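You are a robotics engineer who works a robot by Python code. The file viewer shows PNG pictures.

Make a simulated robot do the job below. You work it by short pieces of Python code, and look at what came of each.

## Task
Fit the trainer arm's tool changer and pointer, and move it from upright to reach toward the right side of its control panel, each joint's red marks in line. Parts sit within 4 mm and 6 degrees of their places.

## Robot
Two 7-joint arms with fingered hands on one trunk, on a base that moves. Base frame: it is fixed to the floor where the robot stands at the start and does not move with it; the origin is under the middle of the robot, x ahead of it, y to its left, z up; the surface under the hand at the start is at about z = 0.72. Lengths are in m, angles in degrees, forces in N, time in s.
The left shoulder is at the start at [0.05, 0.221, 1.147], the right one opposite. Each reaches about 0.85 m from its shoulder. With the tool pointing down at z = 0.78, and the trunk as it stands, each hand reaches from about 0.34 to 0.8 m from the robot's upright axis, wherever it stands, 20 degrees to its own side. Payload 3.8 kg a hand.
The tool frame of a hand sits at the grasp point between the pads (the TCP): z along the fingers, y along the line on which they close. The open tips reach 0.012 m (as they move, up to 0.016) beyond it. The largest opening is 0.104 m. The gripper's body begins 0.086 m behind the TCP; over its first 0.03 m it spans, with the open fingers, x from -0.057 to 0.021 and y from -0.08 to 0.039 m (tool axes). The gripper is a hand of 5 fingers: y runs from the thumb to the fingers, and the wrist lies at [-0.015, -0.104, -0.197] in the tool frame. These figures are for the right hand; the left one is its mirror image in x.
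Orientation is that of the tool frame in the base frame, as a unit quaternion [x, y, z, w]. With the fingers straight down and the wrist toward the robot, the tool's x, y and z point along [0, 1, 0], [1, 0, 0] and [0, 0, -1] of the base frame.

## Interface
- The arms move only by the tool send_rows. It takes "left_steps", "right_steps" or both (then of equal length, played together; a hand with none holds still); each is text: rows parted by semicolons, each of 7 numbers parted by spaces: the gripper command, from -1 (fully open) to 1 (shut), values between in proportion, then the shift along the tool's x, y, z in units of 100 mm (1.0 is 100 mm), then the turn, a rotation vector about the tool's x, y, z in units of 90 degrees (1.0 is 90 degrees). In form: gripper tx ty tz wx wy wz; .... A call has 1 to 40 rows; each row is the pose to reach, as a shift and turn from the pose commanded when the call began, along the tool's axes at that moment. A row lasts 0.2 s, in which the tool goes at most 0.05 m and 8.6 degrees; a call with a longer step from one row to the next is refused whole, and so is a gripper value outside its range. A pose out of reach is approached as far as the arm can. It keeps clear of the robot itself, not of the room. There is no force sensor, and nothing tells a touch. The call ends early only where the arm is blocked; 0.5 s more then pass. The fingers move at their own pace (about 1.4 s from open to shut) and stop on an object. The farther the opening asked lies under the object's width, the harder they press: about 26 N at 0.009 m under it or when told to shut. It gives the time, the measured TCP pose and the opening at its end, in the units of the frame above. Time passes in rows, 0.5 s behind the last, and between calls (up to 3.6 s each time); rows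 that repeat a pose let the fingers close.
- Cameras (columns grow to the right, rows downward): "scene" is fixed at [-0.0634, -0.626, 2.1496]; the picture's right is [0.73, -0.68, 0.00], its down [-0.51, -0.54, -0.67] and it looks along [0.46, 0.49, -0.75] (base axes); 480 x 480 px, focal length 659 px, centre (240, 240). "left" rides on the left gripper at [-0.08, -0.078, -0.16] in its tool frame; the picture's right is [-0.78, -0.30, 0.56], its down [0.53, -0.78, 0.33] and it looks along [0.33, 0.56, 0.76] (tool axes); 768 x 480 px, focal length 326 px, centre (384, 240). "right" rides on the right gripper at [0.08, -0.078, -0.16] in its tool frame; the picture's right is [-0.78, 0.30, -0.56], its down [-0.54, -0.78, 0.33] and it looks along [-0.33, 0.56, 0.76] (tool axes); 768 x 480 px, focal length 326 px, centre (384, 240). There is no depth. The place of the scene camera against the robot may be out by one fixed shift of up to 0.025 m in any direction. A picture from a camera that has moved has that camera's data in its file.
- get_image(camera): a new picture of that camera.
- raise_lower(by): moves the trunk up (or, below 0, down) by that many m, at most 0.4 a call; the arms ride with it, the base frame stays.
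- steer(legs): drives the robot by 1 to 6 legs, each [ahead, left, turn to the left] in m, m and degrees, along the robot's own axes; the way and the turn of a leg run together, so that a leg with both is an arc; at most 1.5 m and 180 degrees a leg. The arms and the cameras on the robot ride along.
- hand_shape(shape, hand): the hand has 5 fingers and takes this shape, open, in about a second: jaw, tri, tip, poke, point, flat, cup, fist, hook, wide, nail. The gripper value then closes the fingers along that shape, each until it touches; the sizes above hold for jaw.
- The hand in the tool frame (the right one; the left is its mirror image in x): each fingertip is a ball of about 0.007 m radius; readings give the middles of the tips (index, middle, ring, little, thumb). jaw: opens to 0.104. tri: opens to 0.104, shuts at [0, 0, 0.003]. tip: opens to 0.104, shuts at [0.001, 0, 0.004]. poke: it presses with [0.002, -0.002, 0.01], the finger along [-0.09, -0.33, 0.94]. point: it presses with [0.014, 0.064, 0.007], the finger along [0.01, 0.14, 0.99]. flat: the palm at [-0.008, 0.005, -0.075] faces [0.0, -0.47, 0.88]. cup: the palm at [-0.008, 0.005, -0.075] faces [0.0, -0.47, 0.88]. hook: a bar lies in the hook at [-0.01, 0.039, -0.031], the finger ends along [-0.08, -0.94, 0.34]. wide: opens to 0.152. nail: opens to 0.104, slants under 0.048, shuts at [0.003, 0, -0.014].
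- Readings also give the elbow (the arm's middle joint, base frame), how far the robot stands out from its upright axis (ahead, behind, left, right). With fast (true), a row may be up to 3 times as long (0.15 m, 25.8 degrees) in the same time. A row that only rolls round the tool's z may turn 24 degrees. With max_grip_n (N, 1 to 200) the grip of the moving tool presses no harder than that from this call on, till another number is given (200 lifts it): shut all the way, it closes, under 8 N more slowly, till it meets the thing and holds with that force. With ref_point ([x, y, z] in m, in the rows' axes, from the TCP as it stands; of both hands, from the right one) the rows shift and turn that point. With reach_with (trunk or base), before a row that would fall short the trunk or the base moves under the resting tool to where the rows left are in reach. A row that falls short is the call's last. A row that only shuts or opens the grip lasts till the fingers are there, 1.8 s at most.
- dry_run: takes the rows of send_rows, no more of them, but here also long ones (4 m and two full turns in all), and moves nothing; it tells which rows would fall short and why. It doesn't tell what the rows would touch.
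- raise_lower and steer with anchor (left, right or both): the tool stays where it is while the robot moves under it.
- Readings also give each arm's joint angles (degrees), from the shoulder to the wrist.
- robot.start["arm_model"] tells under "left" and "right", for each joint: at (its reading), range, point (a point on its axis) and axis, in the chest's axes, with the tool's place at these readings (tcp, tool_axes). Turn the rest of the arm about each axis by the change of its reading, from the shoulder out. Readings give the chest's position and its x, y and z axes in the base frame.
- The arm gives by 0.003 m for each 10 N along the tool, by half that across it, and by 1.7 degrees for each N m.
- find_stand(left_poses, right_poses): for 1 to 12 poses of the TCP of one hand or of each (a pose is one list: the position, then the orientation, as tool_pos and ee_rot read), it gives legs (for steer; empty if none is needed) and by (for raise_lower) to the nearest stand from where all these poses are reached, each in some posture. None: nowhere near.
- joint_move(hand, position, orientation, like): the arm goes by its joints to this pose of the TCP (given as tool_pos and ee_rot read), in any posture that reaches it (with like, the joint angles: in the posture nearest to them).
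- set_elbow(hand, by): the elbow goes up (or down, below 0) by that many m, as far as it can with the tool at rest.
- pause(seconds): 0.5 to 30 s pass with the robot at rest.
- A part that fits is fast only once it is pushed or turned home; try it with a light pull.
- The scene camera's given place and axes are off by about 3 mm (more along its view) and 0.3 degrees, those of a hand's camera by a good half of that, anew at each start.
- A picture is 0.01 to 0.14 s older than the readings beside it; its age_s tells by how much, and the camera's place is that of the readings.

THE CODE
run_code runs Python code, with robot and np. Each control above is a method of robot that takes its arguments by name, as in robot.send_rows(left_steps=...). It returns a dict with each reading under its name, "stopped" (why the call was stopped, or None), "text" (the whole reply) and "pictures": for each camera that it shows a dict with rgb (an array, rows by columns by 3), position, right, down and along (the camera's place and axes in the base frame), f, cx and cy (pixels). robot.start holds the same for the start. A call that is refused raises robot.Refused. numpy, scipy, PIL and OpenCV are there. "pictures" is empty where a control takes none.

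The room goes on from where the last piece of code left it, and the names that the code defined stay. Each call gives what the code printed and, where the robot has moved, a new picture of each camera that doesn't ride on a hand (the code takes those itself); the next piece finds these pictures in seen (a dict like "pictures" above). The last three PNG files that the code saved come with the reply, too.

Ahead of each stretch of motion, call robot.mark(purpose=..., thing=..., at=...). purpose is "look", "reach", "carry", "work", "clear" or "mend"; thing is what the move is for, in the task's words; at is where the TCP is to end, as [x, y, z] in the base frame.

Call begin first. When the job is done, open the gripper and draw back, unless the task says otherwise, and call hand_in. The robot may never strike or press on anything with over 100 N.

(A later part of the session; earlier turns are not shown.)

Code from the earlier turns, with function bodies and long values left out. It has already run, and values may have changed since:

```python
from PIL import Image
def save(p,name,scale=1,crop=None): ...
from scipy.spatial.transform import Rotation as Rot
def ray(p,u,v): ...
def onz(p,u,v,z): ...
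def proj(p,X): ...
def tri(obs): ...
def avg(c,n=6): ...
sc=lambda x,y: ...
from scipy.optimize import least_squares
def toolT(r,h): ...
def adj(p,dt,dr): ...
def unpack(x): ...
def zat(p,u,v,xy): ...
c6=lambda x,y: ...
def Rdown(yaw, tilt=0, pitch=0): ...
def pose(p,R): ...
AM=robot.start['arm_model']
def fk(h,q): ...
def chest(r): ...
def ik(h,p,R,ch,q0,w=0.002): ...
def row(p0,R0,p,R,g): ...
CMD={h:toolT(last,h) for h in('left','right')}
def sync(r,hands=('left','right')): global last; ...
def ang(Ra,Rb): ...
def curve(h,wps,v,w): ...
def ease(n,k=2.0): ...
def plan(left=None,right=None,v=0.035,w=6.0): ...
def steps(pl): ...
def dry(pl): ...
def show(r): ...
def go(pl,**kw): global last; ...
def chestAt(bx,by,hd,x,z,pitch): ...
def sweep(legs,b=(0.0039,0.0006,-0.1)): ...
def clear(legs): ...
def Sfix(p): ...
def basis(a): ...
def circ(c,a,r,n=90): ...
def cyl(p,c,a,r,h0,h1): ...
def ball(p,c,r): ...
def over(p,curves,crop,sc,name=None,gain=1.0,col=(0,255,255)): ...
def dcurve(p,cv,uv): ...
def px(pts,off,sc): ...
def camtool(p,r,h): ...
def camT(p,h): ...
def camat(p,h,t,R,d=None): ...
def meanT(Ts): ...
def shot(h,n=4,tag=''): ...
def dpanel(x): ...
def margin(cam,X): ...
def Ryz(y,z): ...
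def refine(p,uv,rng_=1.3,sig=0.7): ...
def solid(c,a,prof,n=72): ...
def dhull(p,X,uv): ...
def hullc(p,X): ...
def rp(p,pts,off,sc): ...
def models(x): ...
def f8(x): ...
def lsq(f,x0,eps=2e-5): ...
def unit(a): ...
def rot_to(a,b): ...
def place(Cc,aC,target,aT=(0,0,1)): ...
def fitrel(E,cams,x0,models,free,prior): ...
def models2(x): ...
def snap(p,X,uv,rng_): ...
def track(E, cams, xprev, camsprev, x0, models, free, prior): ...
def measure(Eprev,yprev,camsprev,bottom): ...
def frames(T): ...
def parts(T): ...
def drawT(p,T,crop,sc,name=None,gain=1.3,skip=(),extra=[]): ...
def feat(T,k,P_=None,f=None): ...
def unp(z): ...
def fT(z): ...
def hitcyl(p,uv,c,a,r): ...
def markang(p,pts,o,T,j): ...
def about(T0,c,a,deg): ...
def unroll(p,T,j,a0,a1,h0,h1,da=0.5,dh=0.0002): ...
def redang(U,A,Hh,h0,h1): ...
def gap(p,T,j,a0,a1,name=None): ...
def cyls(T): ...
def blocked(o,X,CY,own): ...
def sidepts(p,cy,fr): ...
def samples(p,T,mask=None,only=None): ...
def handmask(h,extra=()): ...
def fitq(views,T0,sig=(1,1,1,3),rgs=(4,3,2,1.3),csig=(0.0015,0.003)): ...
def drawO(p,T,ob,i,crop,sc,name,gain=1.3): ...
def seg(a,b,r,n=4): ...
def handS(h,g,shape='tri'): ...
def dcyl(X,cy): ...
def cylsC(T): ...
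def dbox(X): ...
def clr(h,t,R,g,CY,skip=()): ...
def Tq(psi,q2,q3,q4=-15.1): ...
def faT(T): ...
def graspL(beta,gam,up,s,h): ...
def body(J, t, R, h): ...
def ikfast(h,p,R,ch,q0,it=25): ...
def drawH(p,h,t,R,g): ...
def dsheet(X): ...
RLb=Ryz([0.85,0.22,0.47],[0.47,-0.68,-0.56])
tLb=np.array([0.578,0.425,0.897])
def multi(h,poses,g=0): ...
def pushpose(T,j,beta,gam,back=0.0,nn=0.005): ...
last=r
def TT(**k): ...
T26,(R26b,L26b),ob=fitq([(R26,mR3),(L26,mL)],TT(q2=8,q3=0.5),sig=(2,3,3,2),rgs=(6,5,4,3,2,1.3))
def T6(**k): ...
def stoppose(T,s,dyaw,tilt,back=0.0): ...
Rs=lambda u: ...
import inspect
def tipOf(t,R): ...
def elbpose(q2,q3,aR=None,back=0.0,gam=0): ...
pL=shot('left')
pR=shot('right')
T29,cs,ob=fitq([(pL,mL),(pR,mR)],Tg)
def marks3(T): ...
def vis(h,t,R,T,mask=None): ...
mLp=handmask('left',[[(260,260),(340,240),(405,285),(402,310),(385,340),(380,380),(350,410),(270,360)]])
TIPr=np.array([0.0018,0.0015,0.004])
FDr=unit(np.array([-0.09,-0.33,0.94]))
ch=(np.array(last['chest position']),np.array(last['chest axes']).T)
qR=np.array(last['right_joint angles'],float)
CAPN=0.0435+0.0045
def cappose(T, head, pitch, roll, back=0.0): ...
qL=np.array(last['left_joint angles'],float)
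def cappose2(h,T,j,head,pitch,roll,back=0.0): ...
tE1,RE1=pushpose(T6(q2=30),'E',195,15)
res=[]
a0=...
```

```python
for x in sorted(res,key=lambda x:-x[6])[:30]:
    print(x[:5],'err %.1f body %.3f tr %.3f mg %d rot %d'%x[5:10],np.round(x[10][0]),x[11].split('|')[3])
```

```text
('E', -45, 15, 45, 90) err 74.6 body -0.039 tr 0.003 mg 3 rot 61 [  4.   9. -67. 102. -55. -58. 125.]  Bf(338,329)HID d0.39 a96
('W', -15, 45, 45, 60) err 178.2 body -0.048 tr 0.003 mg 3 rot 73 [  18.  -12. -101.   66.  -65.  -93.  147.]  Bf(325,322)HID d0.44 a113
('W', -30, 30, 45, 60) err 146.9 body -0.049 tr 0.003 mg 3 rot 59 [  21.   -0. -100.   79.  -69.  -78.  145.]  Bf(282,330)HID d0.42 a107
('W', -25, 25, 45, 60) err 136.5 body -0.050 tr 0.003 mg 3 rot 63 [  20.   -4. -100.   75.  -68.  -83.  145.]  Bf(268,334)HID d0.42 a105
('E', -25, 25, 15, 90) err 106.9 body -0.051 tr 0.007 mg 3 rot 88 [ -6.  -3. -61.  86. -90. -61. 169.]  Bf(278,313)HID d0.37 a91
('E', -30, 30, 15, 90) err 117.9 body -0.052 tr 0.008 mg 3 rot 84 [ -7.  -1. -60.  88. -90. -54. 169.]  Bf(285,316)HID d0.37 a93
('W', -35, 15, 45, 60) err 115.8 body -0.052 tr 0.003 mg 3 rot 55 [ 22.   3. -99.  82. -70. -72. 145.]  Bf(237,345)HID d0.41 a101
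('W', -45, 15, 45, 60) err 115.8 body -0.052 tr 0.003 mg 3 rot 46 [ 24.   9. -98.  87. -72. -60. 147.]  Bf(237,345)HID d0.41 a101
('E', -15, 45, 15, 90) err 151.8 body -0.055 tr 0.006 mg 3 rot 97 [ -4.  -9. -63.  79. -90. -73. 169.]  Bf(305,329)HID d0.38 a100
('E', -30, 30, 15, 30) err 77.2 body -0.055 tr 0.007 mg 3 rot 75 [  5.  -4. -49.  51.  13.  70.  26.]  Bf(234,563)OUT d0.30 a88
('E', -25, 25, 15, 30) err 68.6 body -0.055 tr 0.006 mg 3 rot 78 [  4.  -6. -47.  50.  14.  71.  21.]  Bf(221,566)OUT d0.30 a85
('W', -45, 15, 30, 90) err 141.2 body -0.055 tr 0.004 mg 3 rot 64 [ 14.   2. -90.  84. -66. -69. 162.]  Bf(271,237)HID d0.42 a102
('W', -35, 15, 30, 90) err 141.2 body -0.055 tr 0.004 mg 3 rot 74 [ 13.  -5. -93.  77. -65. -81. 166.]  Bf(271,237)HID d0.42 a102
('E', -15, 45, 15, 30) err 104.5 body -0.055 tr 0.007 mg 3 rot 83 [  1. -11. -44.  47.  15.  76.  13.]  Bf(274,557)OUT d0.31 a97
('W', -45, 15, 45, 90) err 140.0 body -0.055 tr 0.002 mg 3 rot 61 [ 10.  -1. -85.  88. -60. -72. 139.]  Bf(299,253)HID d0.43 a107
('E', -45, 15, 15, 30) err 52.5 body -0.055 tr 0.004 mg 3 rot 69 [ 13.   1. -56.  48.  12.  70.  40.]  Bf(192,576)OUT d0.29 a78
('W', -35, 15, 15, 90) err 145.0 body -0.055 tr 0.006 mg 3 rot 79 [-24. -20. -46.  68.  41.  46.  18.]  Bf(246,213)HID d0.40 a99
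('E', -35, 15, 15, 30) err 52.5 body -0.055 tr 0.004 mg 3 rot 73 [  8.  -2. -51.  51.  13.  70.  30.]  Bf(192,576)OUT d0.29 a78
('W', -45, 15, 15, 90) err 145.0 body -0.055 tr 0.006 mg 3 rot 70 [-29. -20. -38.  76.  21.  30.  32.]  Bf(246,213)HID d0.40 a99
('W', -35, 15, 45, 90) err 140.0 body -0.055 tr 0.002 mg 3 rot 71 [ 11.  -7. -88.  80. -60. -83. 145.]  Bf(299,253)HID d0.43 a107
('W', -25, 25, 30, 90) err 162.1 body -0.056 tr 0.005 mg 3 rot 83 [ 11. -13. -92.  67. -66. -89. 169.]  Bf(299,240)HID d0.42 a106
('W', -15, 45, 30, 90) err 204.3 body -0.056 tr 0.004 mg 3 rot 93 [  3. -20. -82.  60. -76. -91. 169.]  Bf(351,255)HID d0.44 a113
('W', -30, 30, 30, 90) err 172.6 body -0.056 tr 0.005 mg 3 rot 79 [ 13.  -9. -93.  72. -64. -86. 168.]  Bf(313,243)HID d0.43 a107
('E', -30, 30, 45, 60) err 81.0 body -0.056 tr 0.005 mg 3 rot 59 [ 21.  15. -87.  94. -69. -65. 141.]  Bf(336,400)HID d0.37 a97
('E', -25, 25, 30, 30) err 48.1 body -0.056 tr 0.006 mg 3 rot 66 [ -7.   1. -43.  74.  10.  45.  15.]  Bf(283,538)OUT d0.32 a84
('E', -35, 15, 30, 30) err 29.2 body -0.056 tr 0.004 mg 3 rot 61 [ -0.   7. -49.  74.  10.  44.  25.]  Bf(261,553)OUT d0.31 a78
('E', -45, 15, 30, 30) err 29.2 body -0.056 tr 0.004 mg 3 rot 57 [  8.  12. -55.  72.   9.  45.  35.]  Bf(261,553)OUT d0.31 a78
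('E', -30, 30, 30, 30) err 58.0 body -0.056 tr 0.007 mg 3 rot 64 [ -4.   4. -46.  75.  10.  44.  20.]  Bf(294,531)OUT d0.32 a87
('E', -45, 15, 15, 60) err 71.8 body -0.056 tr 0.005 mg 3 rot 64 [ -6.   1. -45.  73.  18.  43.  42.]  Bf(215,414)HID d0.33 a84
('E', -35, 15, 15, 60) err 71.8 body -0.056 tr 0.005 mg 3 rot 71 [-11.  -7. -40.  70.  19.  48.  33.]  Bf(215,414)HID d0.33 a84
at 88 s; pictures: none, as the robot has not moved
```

```python
hd=np.radians(31.7);fwd=np.array([np.cos(hd),np.sin(hd),0])
def ikm(h,p,R,ch,q0):
    c,Rc=ch;pc=Rc.T@(np.array(p)-c);Rr=Rc.T@R;rg=np.array(AM[h]['range'],float);mid=rg.mean(1);half=(rg[:,1]-rg[:,0])/2
    def f(q):
        t,Q,_,_=fk(h,q)
        return np.r_[(t-pc)*1000,Rot.from_matrix(Q@Rr.T).as_rotvec()*200,0.002*(q-q0),((q-mid)/half)**4]
    s=least_squares(f,np.clip(q0,rg[:,0]+3.1,rg[:,1]-3.1),bounds=(rg[:,0]+3,rg[:,1]-3))
    t,Q,pts,_=fk(h,s.x)
    return s.x,np.linalg.norm(s.fun[:3])+np.degrees(np.linalg.norm(s.fun[3:6])/200),pts@Rc.T+c,min((s.x-rg[:,0]).min(),(rg[:,1]-s.x).min())
for back in(0,0.12):
  for h0,h1,pitch,roll in((30,75,20,60),(30,75,35,60),(20,65,20,45),(15,75,25,60),(30,70,10,70),(40,75,20,70),(0,60,20,45)):
    q=qR.copy();o=[];P_=[]
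    for u in(0,0.33,0.66,1):
        T=T6(q2=30,psi=-105+60*u);t,R=cappose(T,h0+(h1-h0)*u,pitch,roll);t2=t+fwd*back;P_.append((t2,R))
        q,e,J,mg=ikm('right',t2,R,ch,q);o.append((e,body(J,t2,R,'right'),mg,q))
    print(back,(h0,h1,pitch,roll),'err %.1f body %.3f mg %d'%(max(x[0] for x in o),min(x[1] for x in o),min(x[2] for x in o)),np.round(o[0][3]),'|',multi('right',P_,1)[:130])
```

```text
0 (30, 75, 20, 60) err 0.0 body 0.016 mg 26 [-29.   5. -27.  88.  62.  88.   3.] | right hand would fall short: row 1, 2 (row 1: the arm would meet the robot's body; short by 0.101 m and 41.0 degrees; another post
0 (30, 75, 35, 60) err 0.0 body 0.033 mg 30 [-33.  12. -31. 101.  74.  84. -17.] | right hand would fall short: row 1, 2 (row 1: the arm would meet the robot's body; short by 0.064 m and 27.0 degrees; another post
0 (20, 65, 20, 45) err 0.0 body -0.004 mg 21 [-26.   1. -23.  79.  52.  94.  -3.] | right hand would fall short: row 1, 2, 3 (row 1: the arm would meet the robot's body; short by 0.106 m and 52.0 degrees; another p
0 (15, 75, 25, 60) err 0.0 body -0.021 mg 19 [-26.  -3. -26.  86.  66.  96.  -8.] | right hand would fall short: row 1, 2, 3 (row 1: the arm would meet the robot's body; short by 0.065 m and 33.0 degrees; another p
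0 (30, 70, 10, 70) err 0.0 body -0.005 mg 23 [-27.   1. -26.  84.  63.  92.  16.] | right hand would fall short: row 1, 2, 3 (row 1: the arm would meet the robot's body; short by 0.106 m and 42.0 degrees; another p
0 (40, 75, 20, 70) err 0.0 body 0.043 mg 31 [-32.  13. -31.  96.  71.  84.   6.] | right hand would fall short: row 1, 2 (row 1: the arm would meet the robot's body; short by 0.095 m and 32.0 degrees; another post
0 (0, 60, 20, 45) err 0.0 body -0.019 mg 8 [-17. -10. -19.  69.  55. 106. -10.] | right hand would fall short: row 1, 2, 3, 4 (row 1: the arm would meet the robot's body; short by 0.071 m and 43.0 degrees; anothe
0.12 (30, 75, 20, 60) err 0.0 body 0.009 mg 27 [-10.   5. -29.  76.  71.  85.  -2.] | every row is in reach
0.12 (30, 75, 35, 60) err 0.0 body 0.023 mg 31 [-14.   9. -30.  90.  83.  79. -23.] | every row is in reach
0.12 (20, 65, 20, 45) err 0.0 body 0.000 mg 24 [ -6.   1. -26.  66.  60.  91.  -7.] | every row is in reach
0.12 (15, 75, 25, 60) err 0.0 body -0.007 mg 19 [ -4.  -3. -27.  71.  75.  94. -12.] | every row is in reach
0.12 (30, 70, 10, 70) err 0.0 body -0.001 mg 23 [ -6.   1. -28.  70.  72.  89.  12.] | every row is in reach
0.12 (40, 75, 20, 70) err 0.0 body 0.030 mg 33 [-13.  11. -31.  86.  79.  78.   1.] | every row is in reach
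0.12 (0, 60, 20, 45) err 0.0 body -0.017 mg 8 [  6. -10. -19.  48.  62. 106. -11.] | every row is in reach
at 88 s; pictures: scene
```

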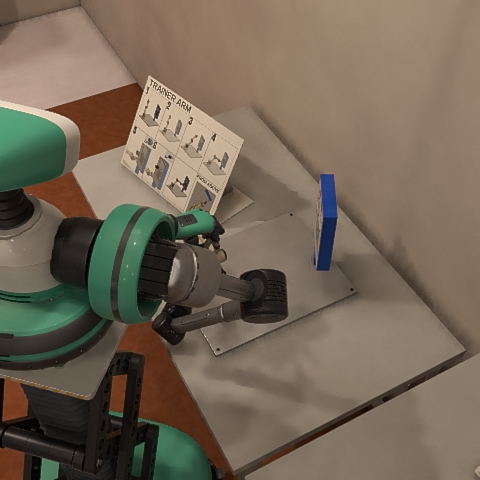

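```python
def shpose(q2,back=0.0,beta=196):
    tot=33+(q2-10.5)/19.5*10
    return pushpose(T6(q2=q2),'E',beta,tot-q2,back)
for back in(0.13,0.16):
  off=fwd*back
  print(back,'left',multi('left',[(t+off,R) for t,R in[shpose(10.5,0.015),shpose(20),shpose(30),(tLb,RLb)]],-1))
  for h0,h1,pitch,roll in((10,70,20,60),(0,60,20,60),(10,70,15,75),(0,60,25,45),(15,75,20,70)):
    P_=[];tc=9
    for u in(0,0.33,0.66,1):
        T=T6(q2=30,psi=-105+60*u);t,R=cappose(T,h0+(h1-h0)*u,pitch,roll);P_.append((t+off,R));tc=min(tc,clr('right',t,R,0,cylsC(T),skip=('wr2','neck','fd'))[0])
    t0,R0=cappose(T6(q2=30,psi=-105),h0,pitch,roll,0.03)
    print('  ',(h0,h1,pitch,roll),'tr %.3f'%tc,'rot %d'%ang(R0,CMD['right'][1]),multi('right',[(t0+off,R0)]+P_,1)[:130])
# left path to the elbow
f=frames(T26);t0,R0=CMD['left'];t1,R1=shpose(10.5,0.015)
def slerp(Ra,Rb,u): return Ra@Rot.from_rotvec(Rot.from_matrix(Ra.T@Rb).as_rotvec()*u).as_matrix()
z=np.array([0,0,1.]);d=f['d']
wpl=[(t0+z*0.018-d*0.012,slerp(R0,R1,0.1),-1),(f['E']+z*0.052+d*0.02+0.005*f['n'],slerp(R0,R1,0.55),-1),(f['E']+z*0.04-d*0.03+0.005*f['n'],slerp(R0,R1,0.85),-1),(t1,R1,-1)]
pl=plan(left=wpl,v=0.025,w=6.5);dry(pl)
CY=cylsC(T26)
for t,R,g in pl['left']: print(t,clr('left',t,R,0,CY))
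```

```text
0.13 left left hand would fall short: row 1, 2, 4 (row 1: the arm is stretched; short by 0.025 m and 5.0 degrees; the last pose is in reach with the trunk moved by -0.1 m; with reach_with the robot looks for a place from which the rows are in reach)
   (10, 70, 20, 60) tr 0.013 rot 75 every row is in reach
   (0, 60, 20, 60) tr 0.015 rot 84 every row is in reach
   (10, 70, 15, 75) tr 0.016 rot 74 every row is in reach
   (0, 60, 25, 45) tr 0.013 rot 85 every row is in reach
   (15, 75, 20, 70) tr 0.012 rot 69 every row is in reach
0.16 left left hand would fall short: row 1, 2, 3, 4 (row 1: the arm is stretched; short by 0.05 m and 9.0 degrees; the last pose is in reach with the trunk moved by -0.15 m; with reach_with the robot looks for a place from which the rows are in reach)
   (10, 70, 20, 60) tr 0.013 rot 75 every row is in reach
   (0, 60, 20, 60) tr 0.015 rot 84 every row is in reach
   (10, 70, 15, 75) tr 0.016 rot 74 every row is in reach
   (0, 60, 25, 45) tr 0.013 rot 85 every row is in reach
   (15, 75, 20, 70) tr 0.012 rot 69 every row is in reach
[10] every row is in reach
left fingertips at the last pose, as now bent (base frame): [[0.608, 0.301, 0.951], [0.604, 0.349, 0.968], [0.601, 0.364, 0.959], [0.599, 0.377, 0.952], [0.604, 0.336, 0.978]]
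[0.5695 0.1611 0.9847] (np.float64(0.004774107683947551), 'wr1')
[0.5727 0.1727 0.9953] (np.float64(0.01874284208672292), 'wr1')
[0.5785 0.1913 0.9951] (np.float64(0.024848995908627554), 'fa')
[0.5851 0.2121 0.9947] (np.float64(0.026188303040827664), 'fa')
[0.5917 0.2332 0.994 ] (np.float64(0.02145686733505714), 'el1')
[0.5979 0.2543 0.9922] (np.float64(0.014626657646269886), 'el1')
[0.6041 0.2759 0.9871] (np.float64(0.014577204425915556), 'el1')
[0.6073 0.2929 0.9772] (np.float64(0.015125565214369044), 'el1')
[0.6083 0.3025 0.9579] (np.float64(0.01243297715195743), 'el1')
[0.6084 0.3052 0.9502] (np.float64(0.013063793684532934), 'el1')
at 88 s; pictures: scene
```

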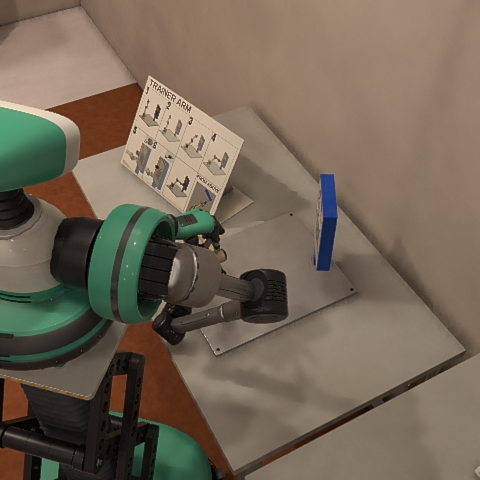

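```python
B0=np.array(last['robot x, y, heading'],float)
def newbase(a,l,tn):
    h=np.radians(B0[2]+tn/2);return np.array([B0[0]+a*np.cos(h)-l*np.sin(h),B0[1]+a*np.sin(h)+l*np.cos(h),B0[2]+tn])
def equiv(B1,t,R):
    Q=Rot.from_euler('z',B0[2]-B1[2],degrees=True).as_matrix();return Q@(t-[B1[0],B1[1],0])+[B0[0],B0[1],0],Q@R
def ride(B1,t,R):
    Q=Rot.from_euler('z',B1[2]-B0[2],degrees=True).as_matrix();return Q@(t-[B0[0],B0[1],0])+[B1[0],B1[1],0],Q@R
print([ (k,last[k]) for k in last if 'stand' in k or 'out' in k])
tOb=np.array([0.55,0.39,0.90]);ROb=RLb
print(vis('left',tOb,ROb,T6(q2=30),mLp));print(vis('left',tOb,ROb,T6(q2=30,psi=-45),mLp))
for leg in((-0.10,0,-8),(-0.10,0,-12),(-0.12,0,-10),(-0.12,0.03,-12),(-0.09,0,-15)):
    B1=newbase(*leg);print(leg,B1,'right rides to',ride(B1,*CMD['right'])[0])
    print('  ',multi('left',[equiv(B1,t,R) for t,R in[shpose(10.5,0.015),shpose(20),shpose(30),(tOb,ROb)]],-1)[:150])
    P_=[cappose(T6(q2=30,psi=-105),10,20,60,0.04)]+[cappose(T6(q2=30,psi=-105+60*u),10+60*u,20,60) for u in(0,0.33,0.66,1)]
    print('  ',multi('right',[equiv(B1,*x) for x in P_],1)[:150])
```

```text
[("left joints allow a turn about the tool's z of", [160.0, -40.0]), ('stands out', [0.413, 0.33, 0.331, 0.468])]
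 Sh(464,348) d0.30 a61| El(644,221) d0.28 a86| Wr(774,281)OUT d0.36 a74| Bf(486,414) d0.34 a55| Bm(451,399) d0.34 a55|
 Sh(500,361) d0.30 a11| El(568,190) d0.34 a94| Wr(573,203) d0.44 a77| Bf(486,414) d0.34 a55| Bm(486,414) d0.34 a55|
(-0.1, 0, -8) [ 0.058   0.1169 23.7   ] right rides to [0.4862 0.1504 0.8931]
   every row is in reach
   every row is in reach
(-0.1, 0, -12) [ 0.0564  0.12   19.7   ] right rides to [0.4859 0.1235 0.8931]
   every row is in reach
   every row is in reach
(-0.12, 0, -10) [ 0.0393  0.1095 21.7   ] right rides to [0.4684 0.128  0.8931]
   every row is in reach
   every row is in reach
(-0.12, 0.03, -12) [ 0.0254  0.1384 19.7   ] right rides to [0.4549 0.1419 0.8931]
   every row is in reach
   every row is in reach
(-0.09, 0, -15) [ 0.0644  0.1265 16.7   ] right rides to [0.4935 0.1075 0.8931]
   every row is in reach
   every row is in reach
at 88 s; pictures: scene
```

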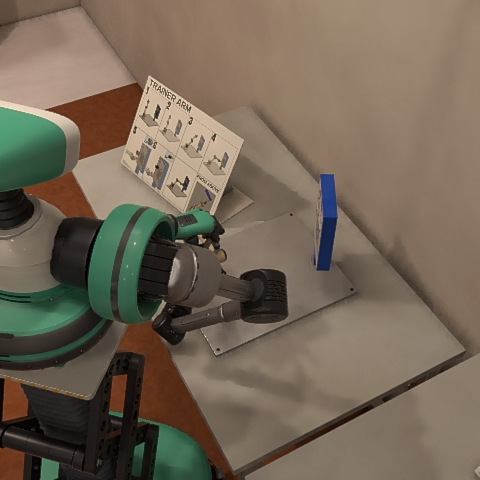

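```python
leg=(-0.11,0.01,-9)
for u in np.linspace(0,1,8):
    t,R=ride(newbase(*(np.array(leg)*u)),*CMD['right']);print(np.round(t,3),clr('right',t,R,0,CY,skip=('up',)))
robot.mark(purpose='reach',thing="trainer arm's shoulder joint (back of the elbow housing)",at=[float(x) for x in t1])
r=go(pl)
pL=shot('left');L30=pL
drawT(pL,T26,(0,0,768,480),2,'a.png')
```

```text
[0.566 0.256 0.893] (np.float64(0.011757013921440254), 'el2')
[0.554 0.24  0.893] (np.float64(0.019856683369486983), 'el2')
[0.541 0.224 0.893] (np.float64(0.02417461688201942), 'wr2')
[0.528 0.208 0.893] (np.float64(0.02378973966824236), 'wr2')
[0.515 0.193 0.893] (np.float64(0.024191649961792128), 'wr2')
[0.501 0.177 0.893] (np.float64(0.02795979498612386), 'wr2')
[0.487 0.163 0.893] (np.float64(0.037987743064914356), 'wr2')
[0.473 0.148 0.893] (np.float64(0.05010373834264717), 'wr2')
left [0.6078 0.3045 0.9511] err mm [-0.6 -0.7  0.9] deg [-0.  -0.  -0.4] gap 0.0001 q [35.6, 13.6, -48.7, 71.1, 92.2, -44.7, -1.5] elbow [0.1707, 0.4947, 1.0769]
right [0.5647 0.2547 0.8934] err mm [-1.2 -1.4  0.3] deg [-0.1  0.   0.2] gap 0.0001 q [38.3, 40.6, -111.8, 93.4, 118.6, 92.0, 43.7] elbow [0.4819, -0.0872, 1.1061]
stopped None base [0.1465, 0.1634, 31.7] chest [0.1266, 0.1524, 1.3055] [0.8495, 0.5273, -0.0185] t 90.4
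at 90 s; pictures: scene, a.png
```

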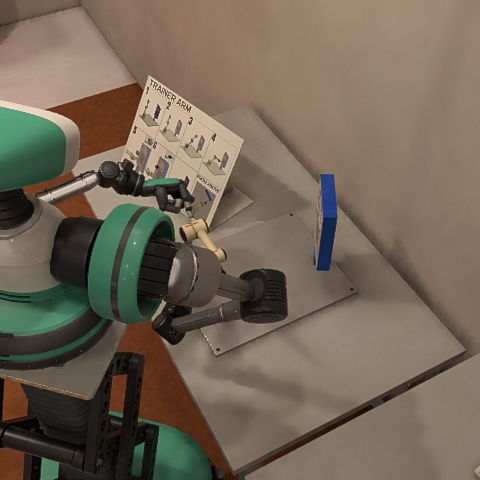

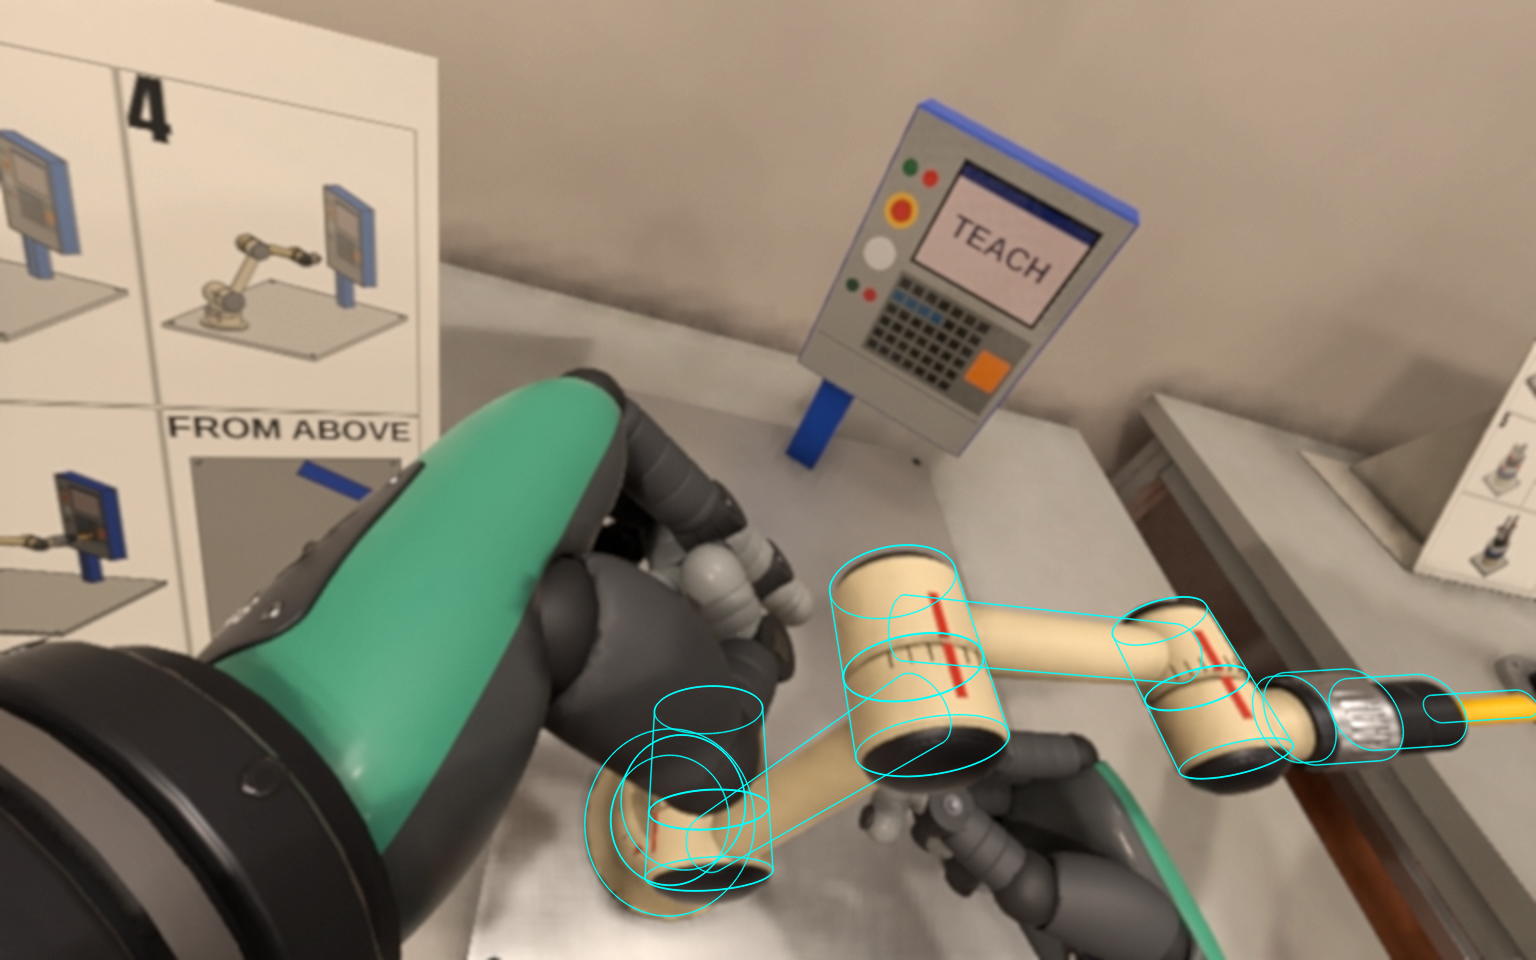

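```python
mL=handmask('left',[[(260,260),(340,240),(408,295),(405,310),(397,340),(380,380),(350,410),(270,360)],[(428,385),(500,360),(560,360),(620,480),(470,480)]])
T30,cs,ob=fitq([(pL,mL)],T26)
gap(cs[0],T30,'E',-60,50);gap(cs[0],T30,'W',-70,40)
tR=ride(newbase(*leg),*CMD['right'])[0]
robot.mark(purpose='clear',thing="trainer arm's upper arm (step back, right hand draws out)",at=[float(x) for x in tR])
r=robot.steer(legs=[list(leg)],anchor='left');print(r['text'][:400]);old=dict(CMD);sync(r);show(r)
print('left moved',np.round((CMD['left'][0]-old['left'][0])*1000,1),ang(CMD['left'][1],old['left'][1]))
pL=shot('left');pR=shot('right')
drawT(pL,T26,(0,0,768,480),2,'a.png');drawT(pR,T26,(0,0,768,480),2,'b.png')
```

```text
{'psi': -105.1, 'q2': 10.7, 'q3': 74.5, 'q4': -15.7} sd [0.2 0.2 0.2 0.3] n 114 rms 0.81 cam [[ 1.1  1.5  2.3 -2.3 -1.   0.8]]
E inner/lower -3.9 outer/upper -4.0  gap -0.1 ; slope-corrected 0.1
W inner/lower -19.0 outer/upper -19.0  gap 0.0 ; slope-corrected 0.6
clock: 93.4
left_tool_pos: [0.6092, 0.3054, 0.9509]
left_ee_rot: [0.626, 0.616, -0.32, 0.355]
left_finger_gap: 0.0001
left_shape: poke
left_fingertips: [[-0.0026, -0.0002, 0.0032], [0.009, -0.0027, -0.0472], [0.0255, -0.0075, -0.0555], [0.0383, -0.0095, -0.062], [-0.0069, -0.0025, -0.0411]]
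left_joint angles: [48.8, 5.9, -38.0, 38.7, 99.2, -50.5, -17.8]
left_elbow: [0.1804, 0.4364, 1.1254]
right_t
left [0.6092 0.3054 0.9509] err mm [0. 0. 0.] deg [0. 0. 0.] gap 0.0001 q [48.8, 5.9, -38.0, 38.7, 99.2, -50.5, -17.8] elbow [0.1804, 0.4364, 1.1254]
right [0.4704 0.1476 0.8935] err mm [0. 0. 0.] deg [0. 0. 0.] gap 0.0001 q [38.4, 40.4, -111.7, 93.3, 118.6, 91.8, 43.6] elbow [0.3362, -0.1758, 1.1088]
stopped None base [0.0432, 0.1277, 23.0] chest [0.0236, 0.1157, 1.3058] [0.9211, 0.3888, -0.0192] t 93.4
left moved [0.8 0.2 0.7] 0.3372220029430208
at 93 s; pictures: scene, a.png, b.png
```

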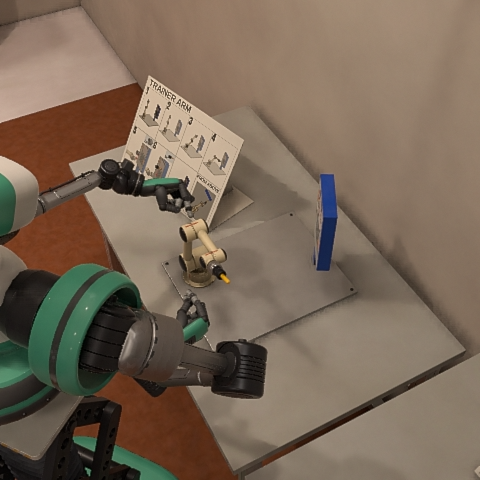

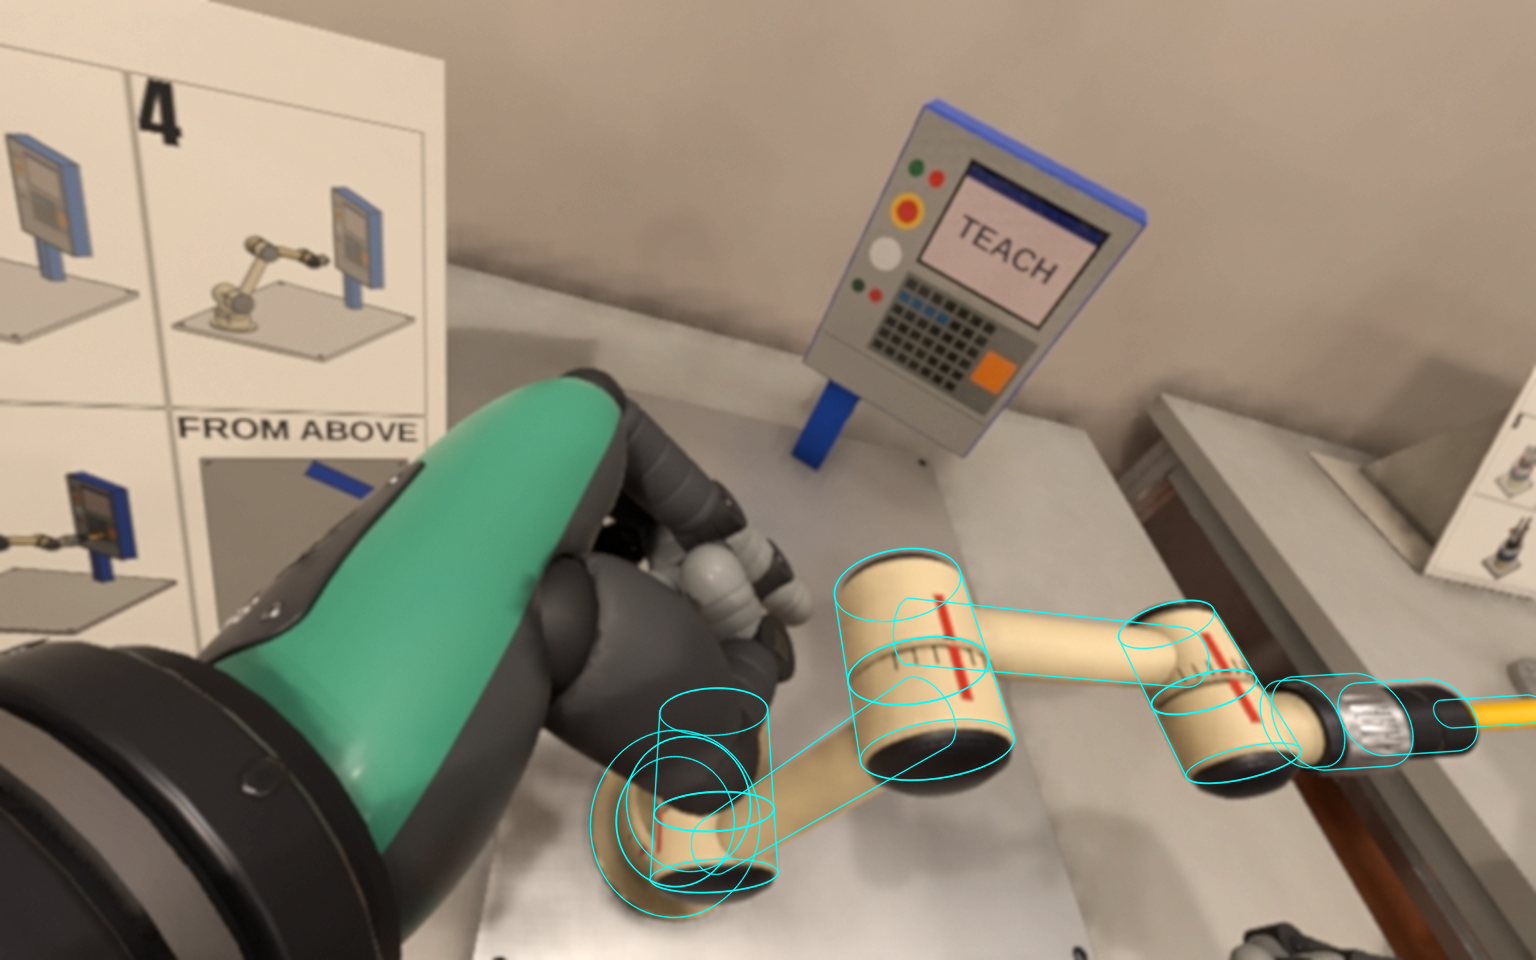

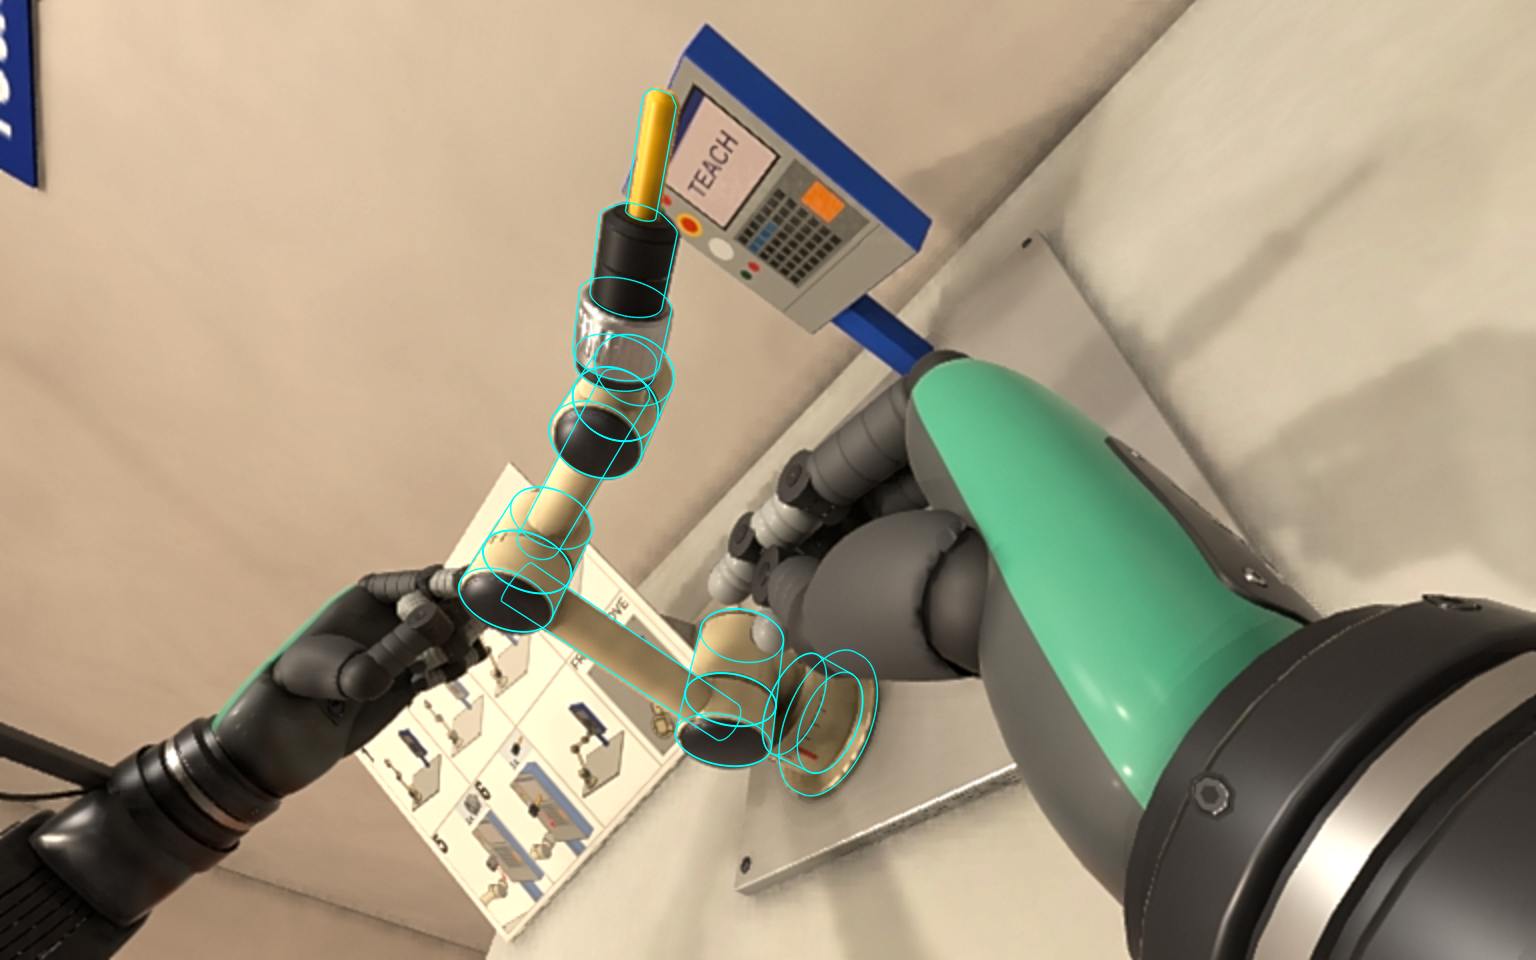

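```python
L31,R31=pL,pR
for q in(11,20,26,31): print(q,clr('right',*CMD['right'],0,cylsC(T6(q2=q))))
wp=[(*shpose(q),-1) for q in(10.5,15,20,25,29.8)]
pl=plan(left=wp,v=0.011,w=5);dry(pl)
assert min(clr('right',*CMD['right'],0,cylsC(T6(q2=q)))[0] for q in(11,20,26,31))>0.012
robot.mark(purpose='work',thing="trainer arm's shoulder joint",at=[float(x) for x in wp[-1][0]])
r=go(pl)
pL=shot('left');pR=shot('right');Tg=T6(q2=29.8)
drawT(pL,Tg,(0,0,768,480),2,'a.png');drawT(pR,Tg,(0,0,768,480),2,'b.png')
```

```text
11 (np.float64(0.050884751108998476), 'wr2')
20 (np.float64(0.03360616788332898), 'wr2')
26 (np.float64(0.028611372711638217), 'wr2')
31 (np.float64(0.02834650632572667), 'wr2')
[7] every row is in reach
left fingertips at the last pose, as now bent (base frame): [[0.592, 0.241, 0.94], [0.586, 0.286, 0.965], [0.583, 0.302, 0.958], [0.582, 0.316, 0.952], [0.585, 0.271, 0.972]]
left [0.5916 0.2448 0.9413] err mm [-0.7 -0.3  0.3] deg [-0.1  0.1  0.3] gap 0.0001 q [41.5, 9.6, -46.4, 59.5, 85.7, -38.8, -5.3] elbow [0.1484, 0.4374, 1.0964]
right [0.4701 0.1477 0.8936] err mm [-0.3  0.1  0.1] deg [0. 0. 0.] gap 0.0001 q [38.4, 40.4, -111.7, 93.3, 118.6, 91.8, 43.6] elbow [0.3362, -0.1758, 1.1088]
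stopped None base [0.0432, 0.1277, 23.0] chest [0.0232, 0.1157, 1.3058] [0.9211, 0.389, -0.0189] t 95.4
at 95 s; pictures: scene, a.png, b.png
```

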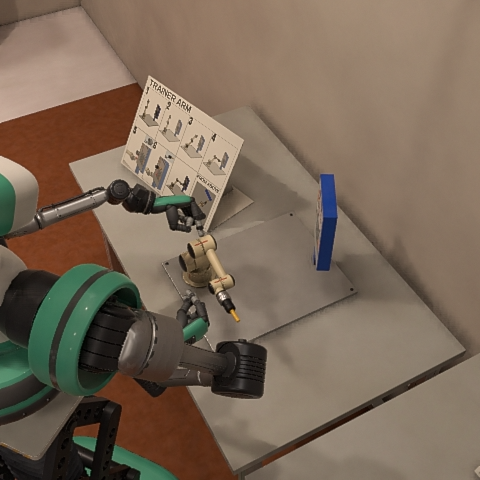

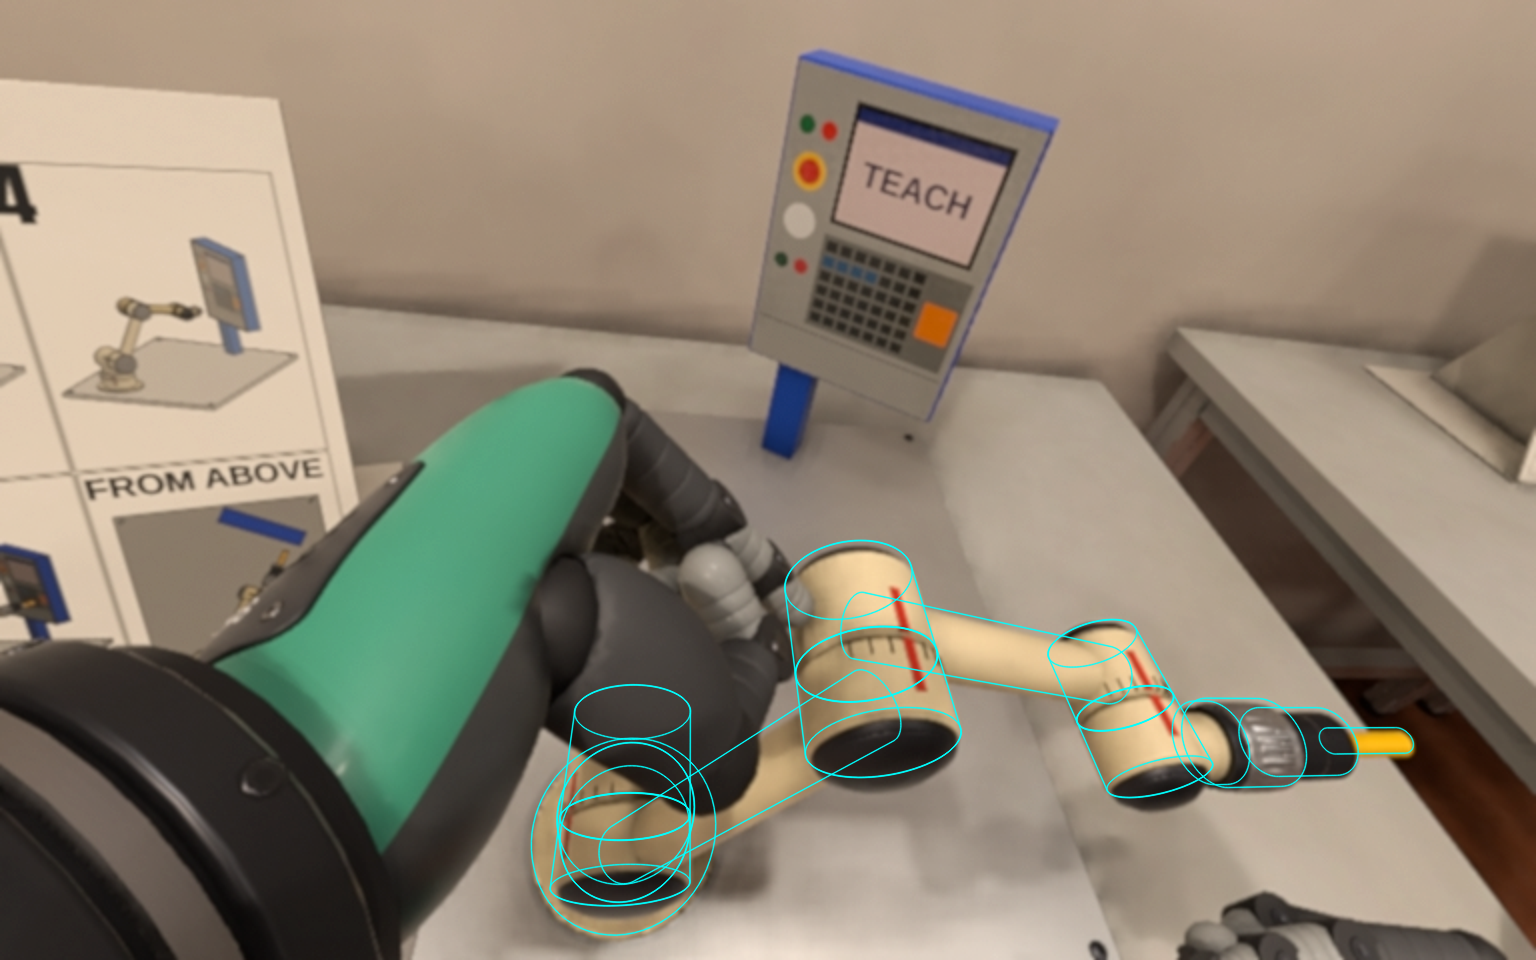

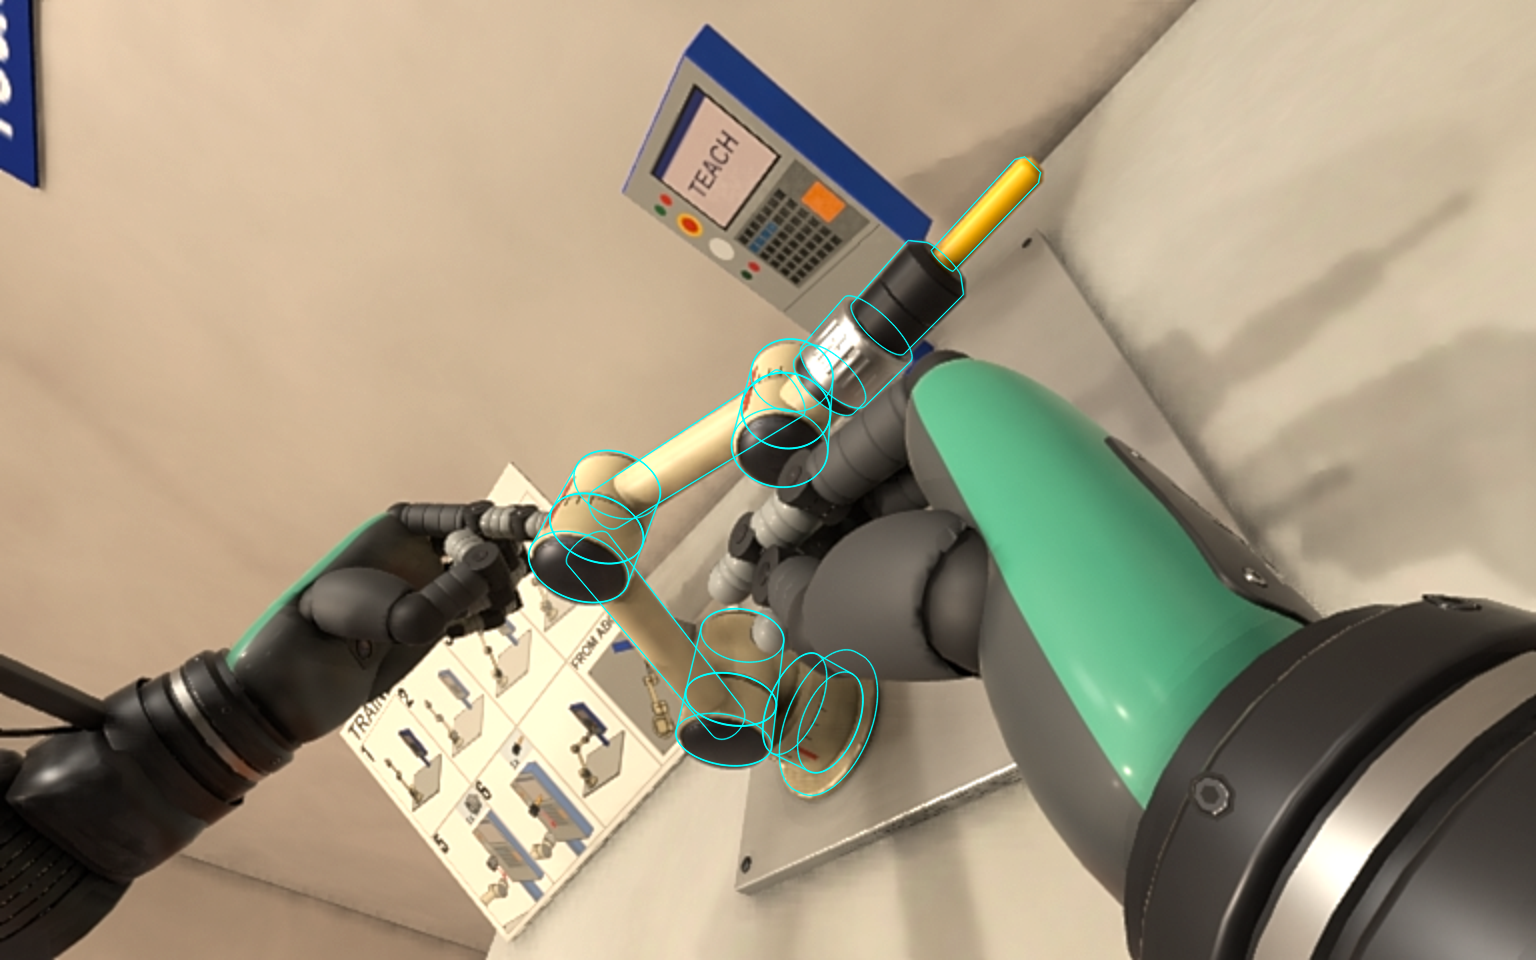

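```python
L32,R32=pL,pR
mL=handmask('left',[[(260,260),(340,240),(408,295),(405,310),(397,340),(380,380),(350,410),(270,360)]])
mR=handmask('right',[[(350,280),(395,228),(460,170),(500,200),(500,345),(400,345),(372,325)],[(190,245),(268,245),(262,320),(100,380)]])
T32,cs,ob=fitq([(pL,mL),(pR,mR)],Tg)
over(cs[0],[],(260,360,370,475),8,'a.png',1.3)
a=gap(cs[0],T32,'S',-90,10);gap(cs[0],T32,'E',-30,60);gap(cs[0],T32,'W',-50,50)
Image.fromarray(a).save('b.png')
```

```text
{'psi': -105.0, 'q2': 29.8, 'q3': 75.1, 'q4': -15.3} sd [0.1 0.1 0.1 0.2] n 237 rms 0.86 cam [[ 1.   1.5  2.7 -1.  -1.1 -1. ]
 [ 1.2 -0.   1.7 -2.2  3.4  0.7]]
S inner/lower -63.4 outer/upper -63.2  gap 0.3 ; slope-corrected 0.1
E inner/lower 15.1 outer/upper 14.9  gap -0.2 ; slope-corrected 0.2
W inner/lower 1.4 outer/upper 1.4  gap -0.0 ; slope-corrected 0.7
at 95 s; pictures: a.png, b.png
```

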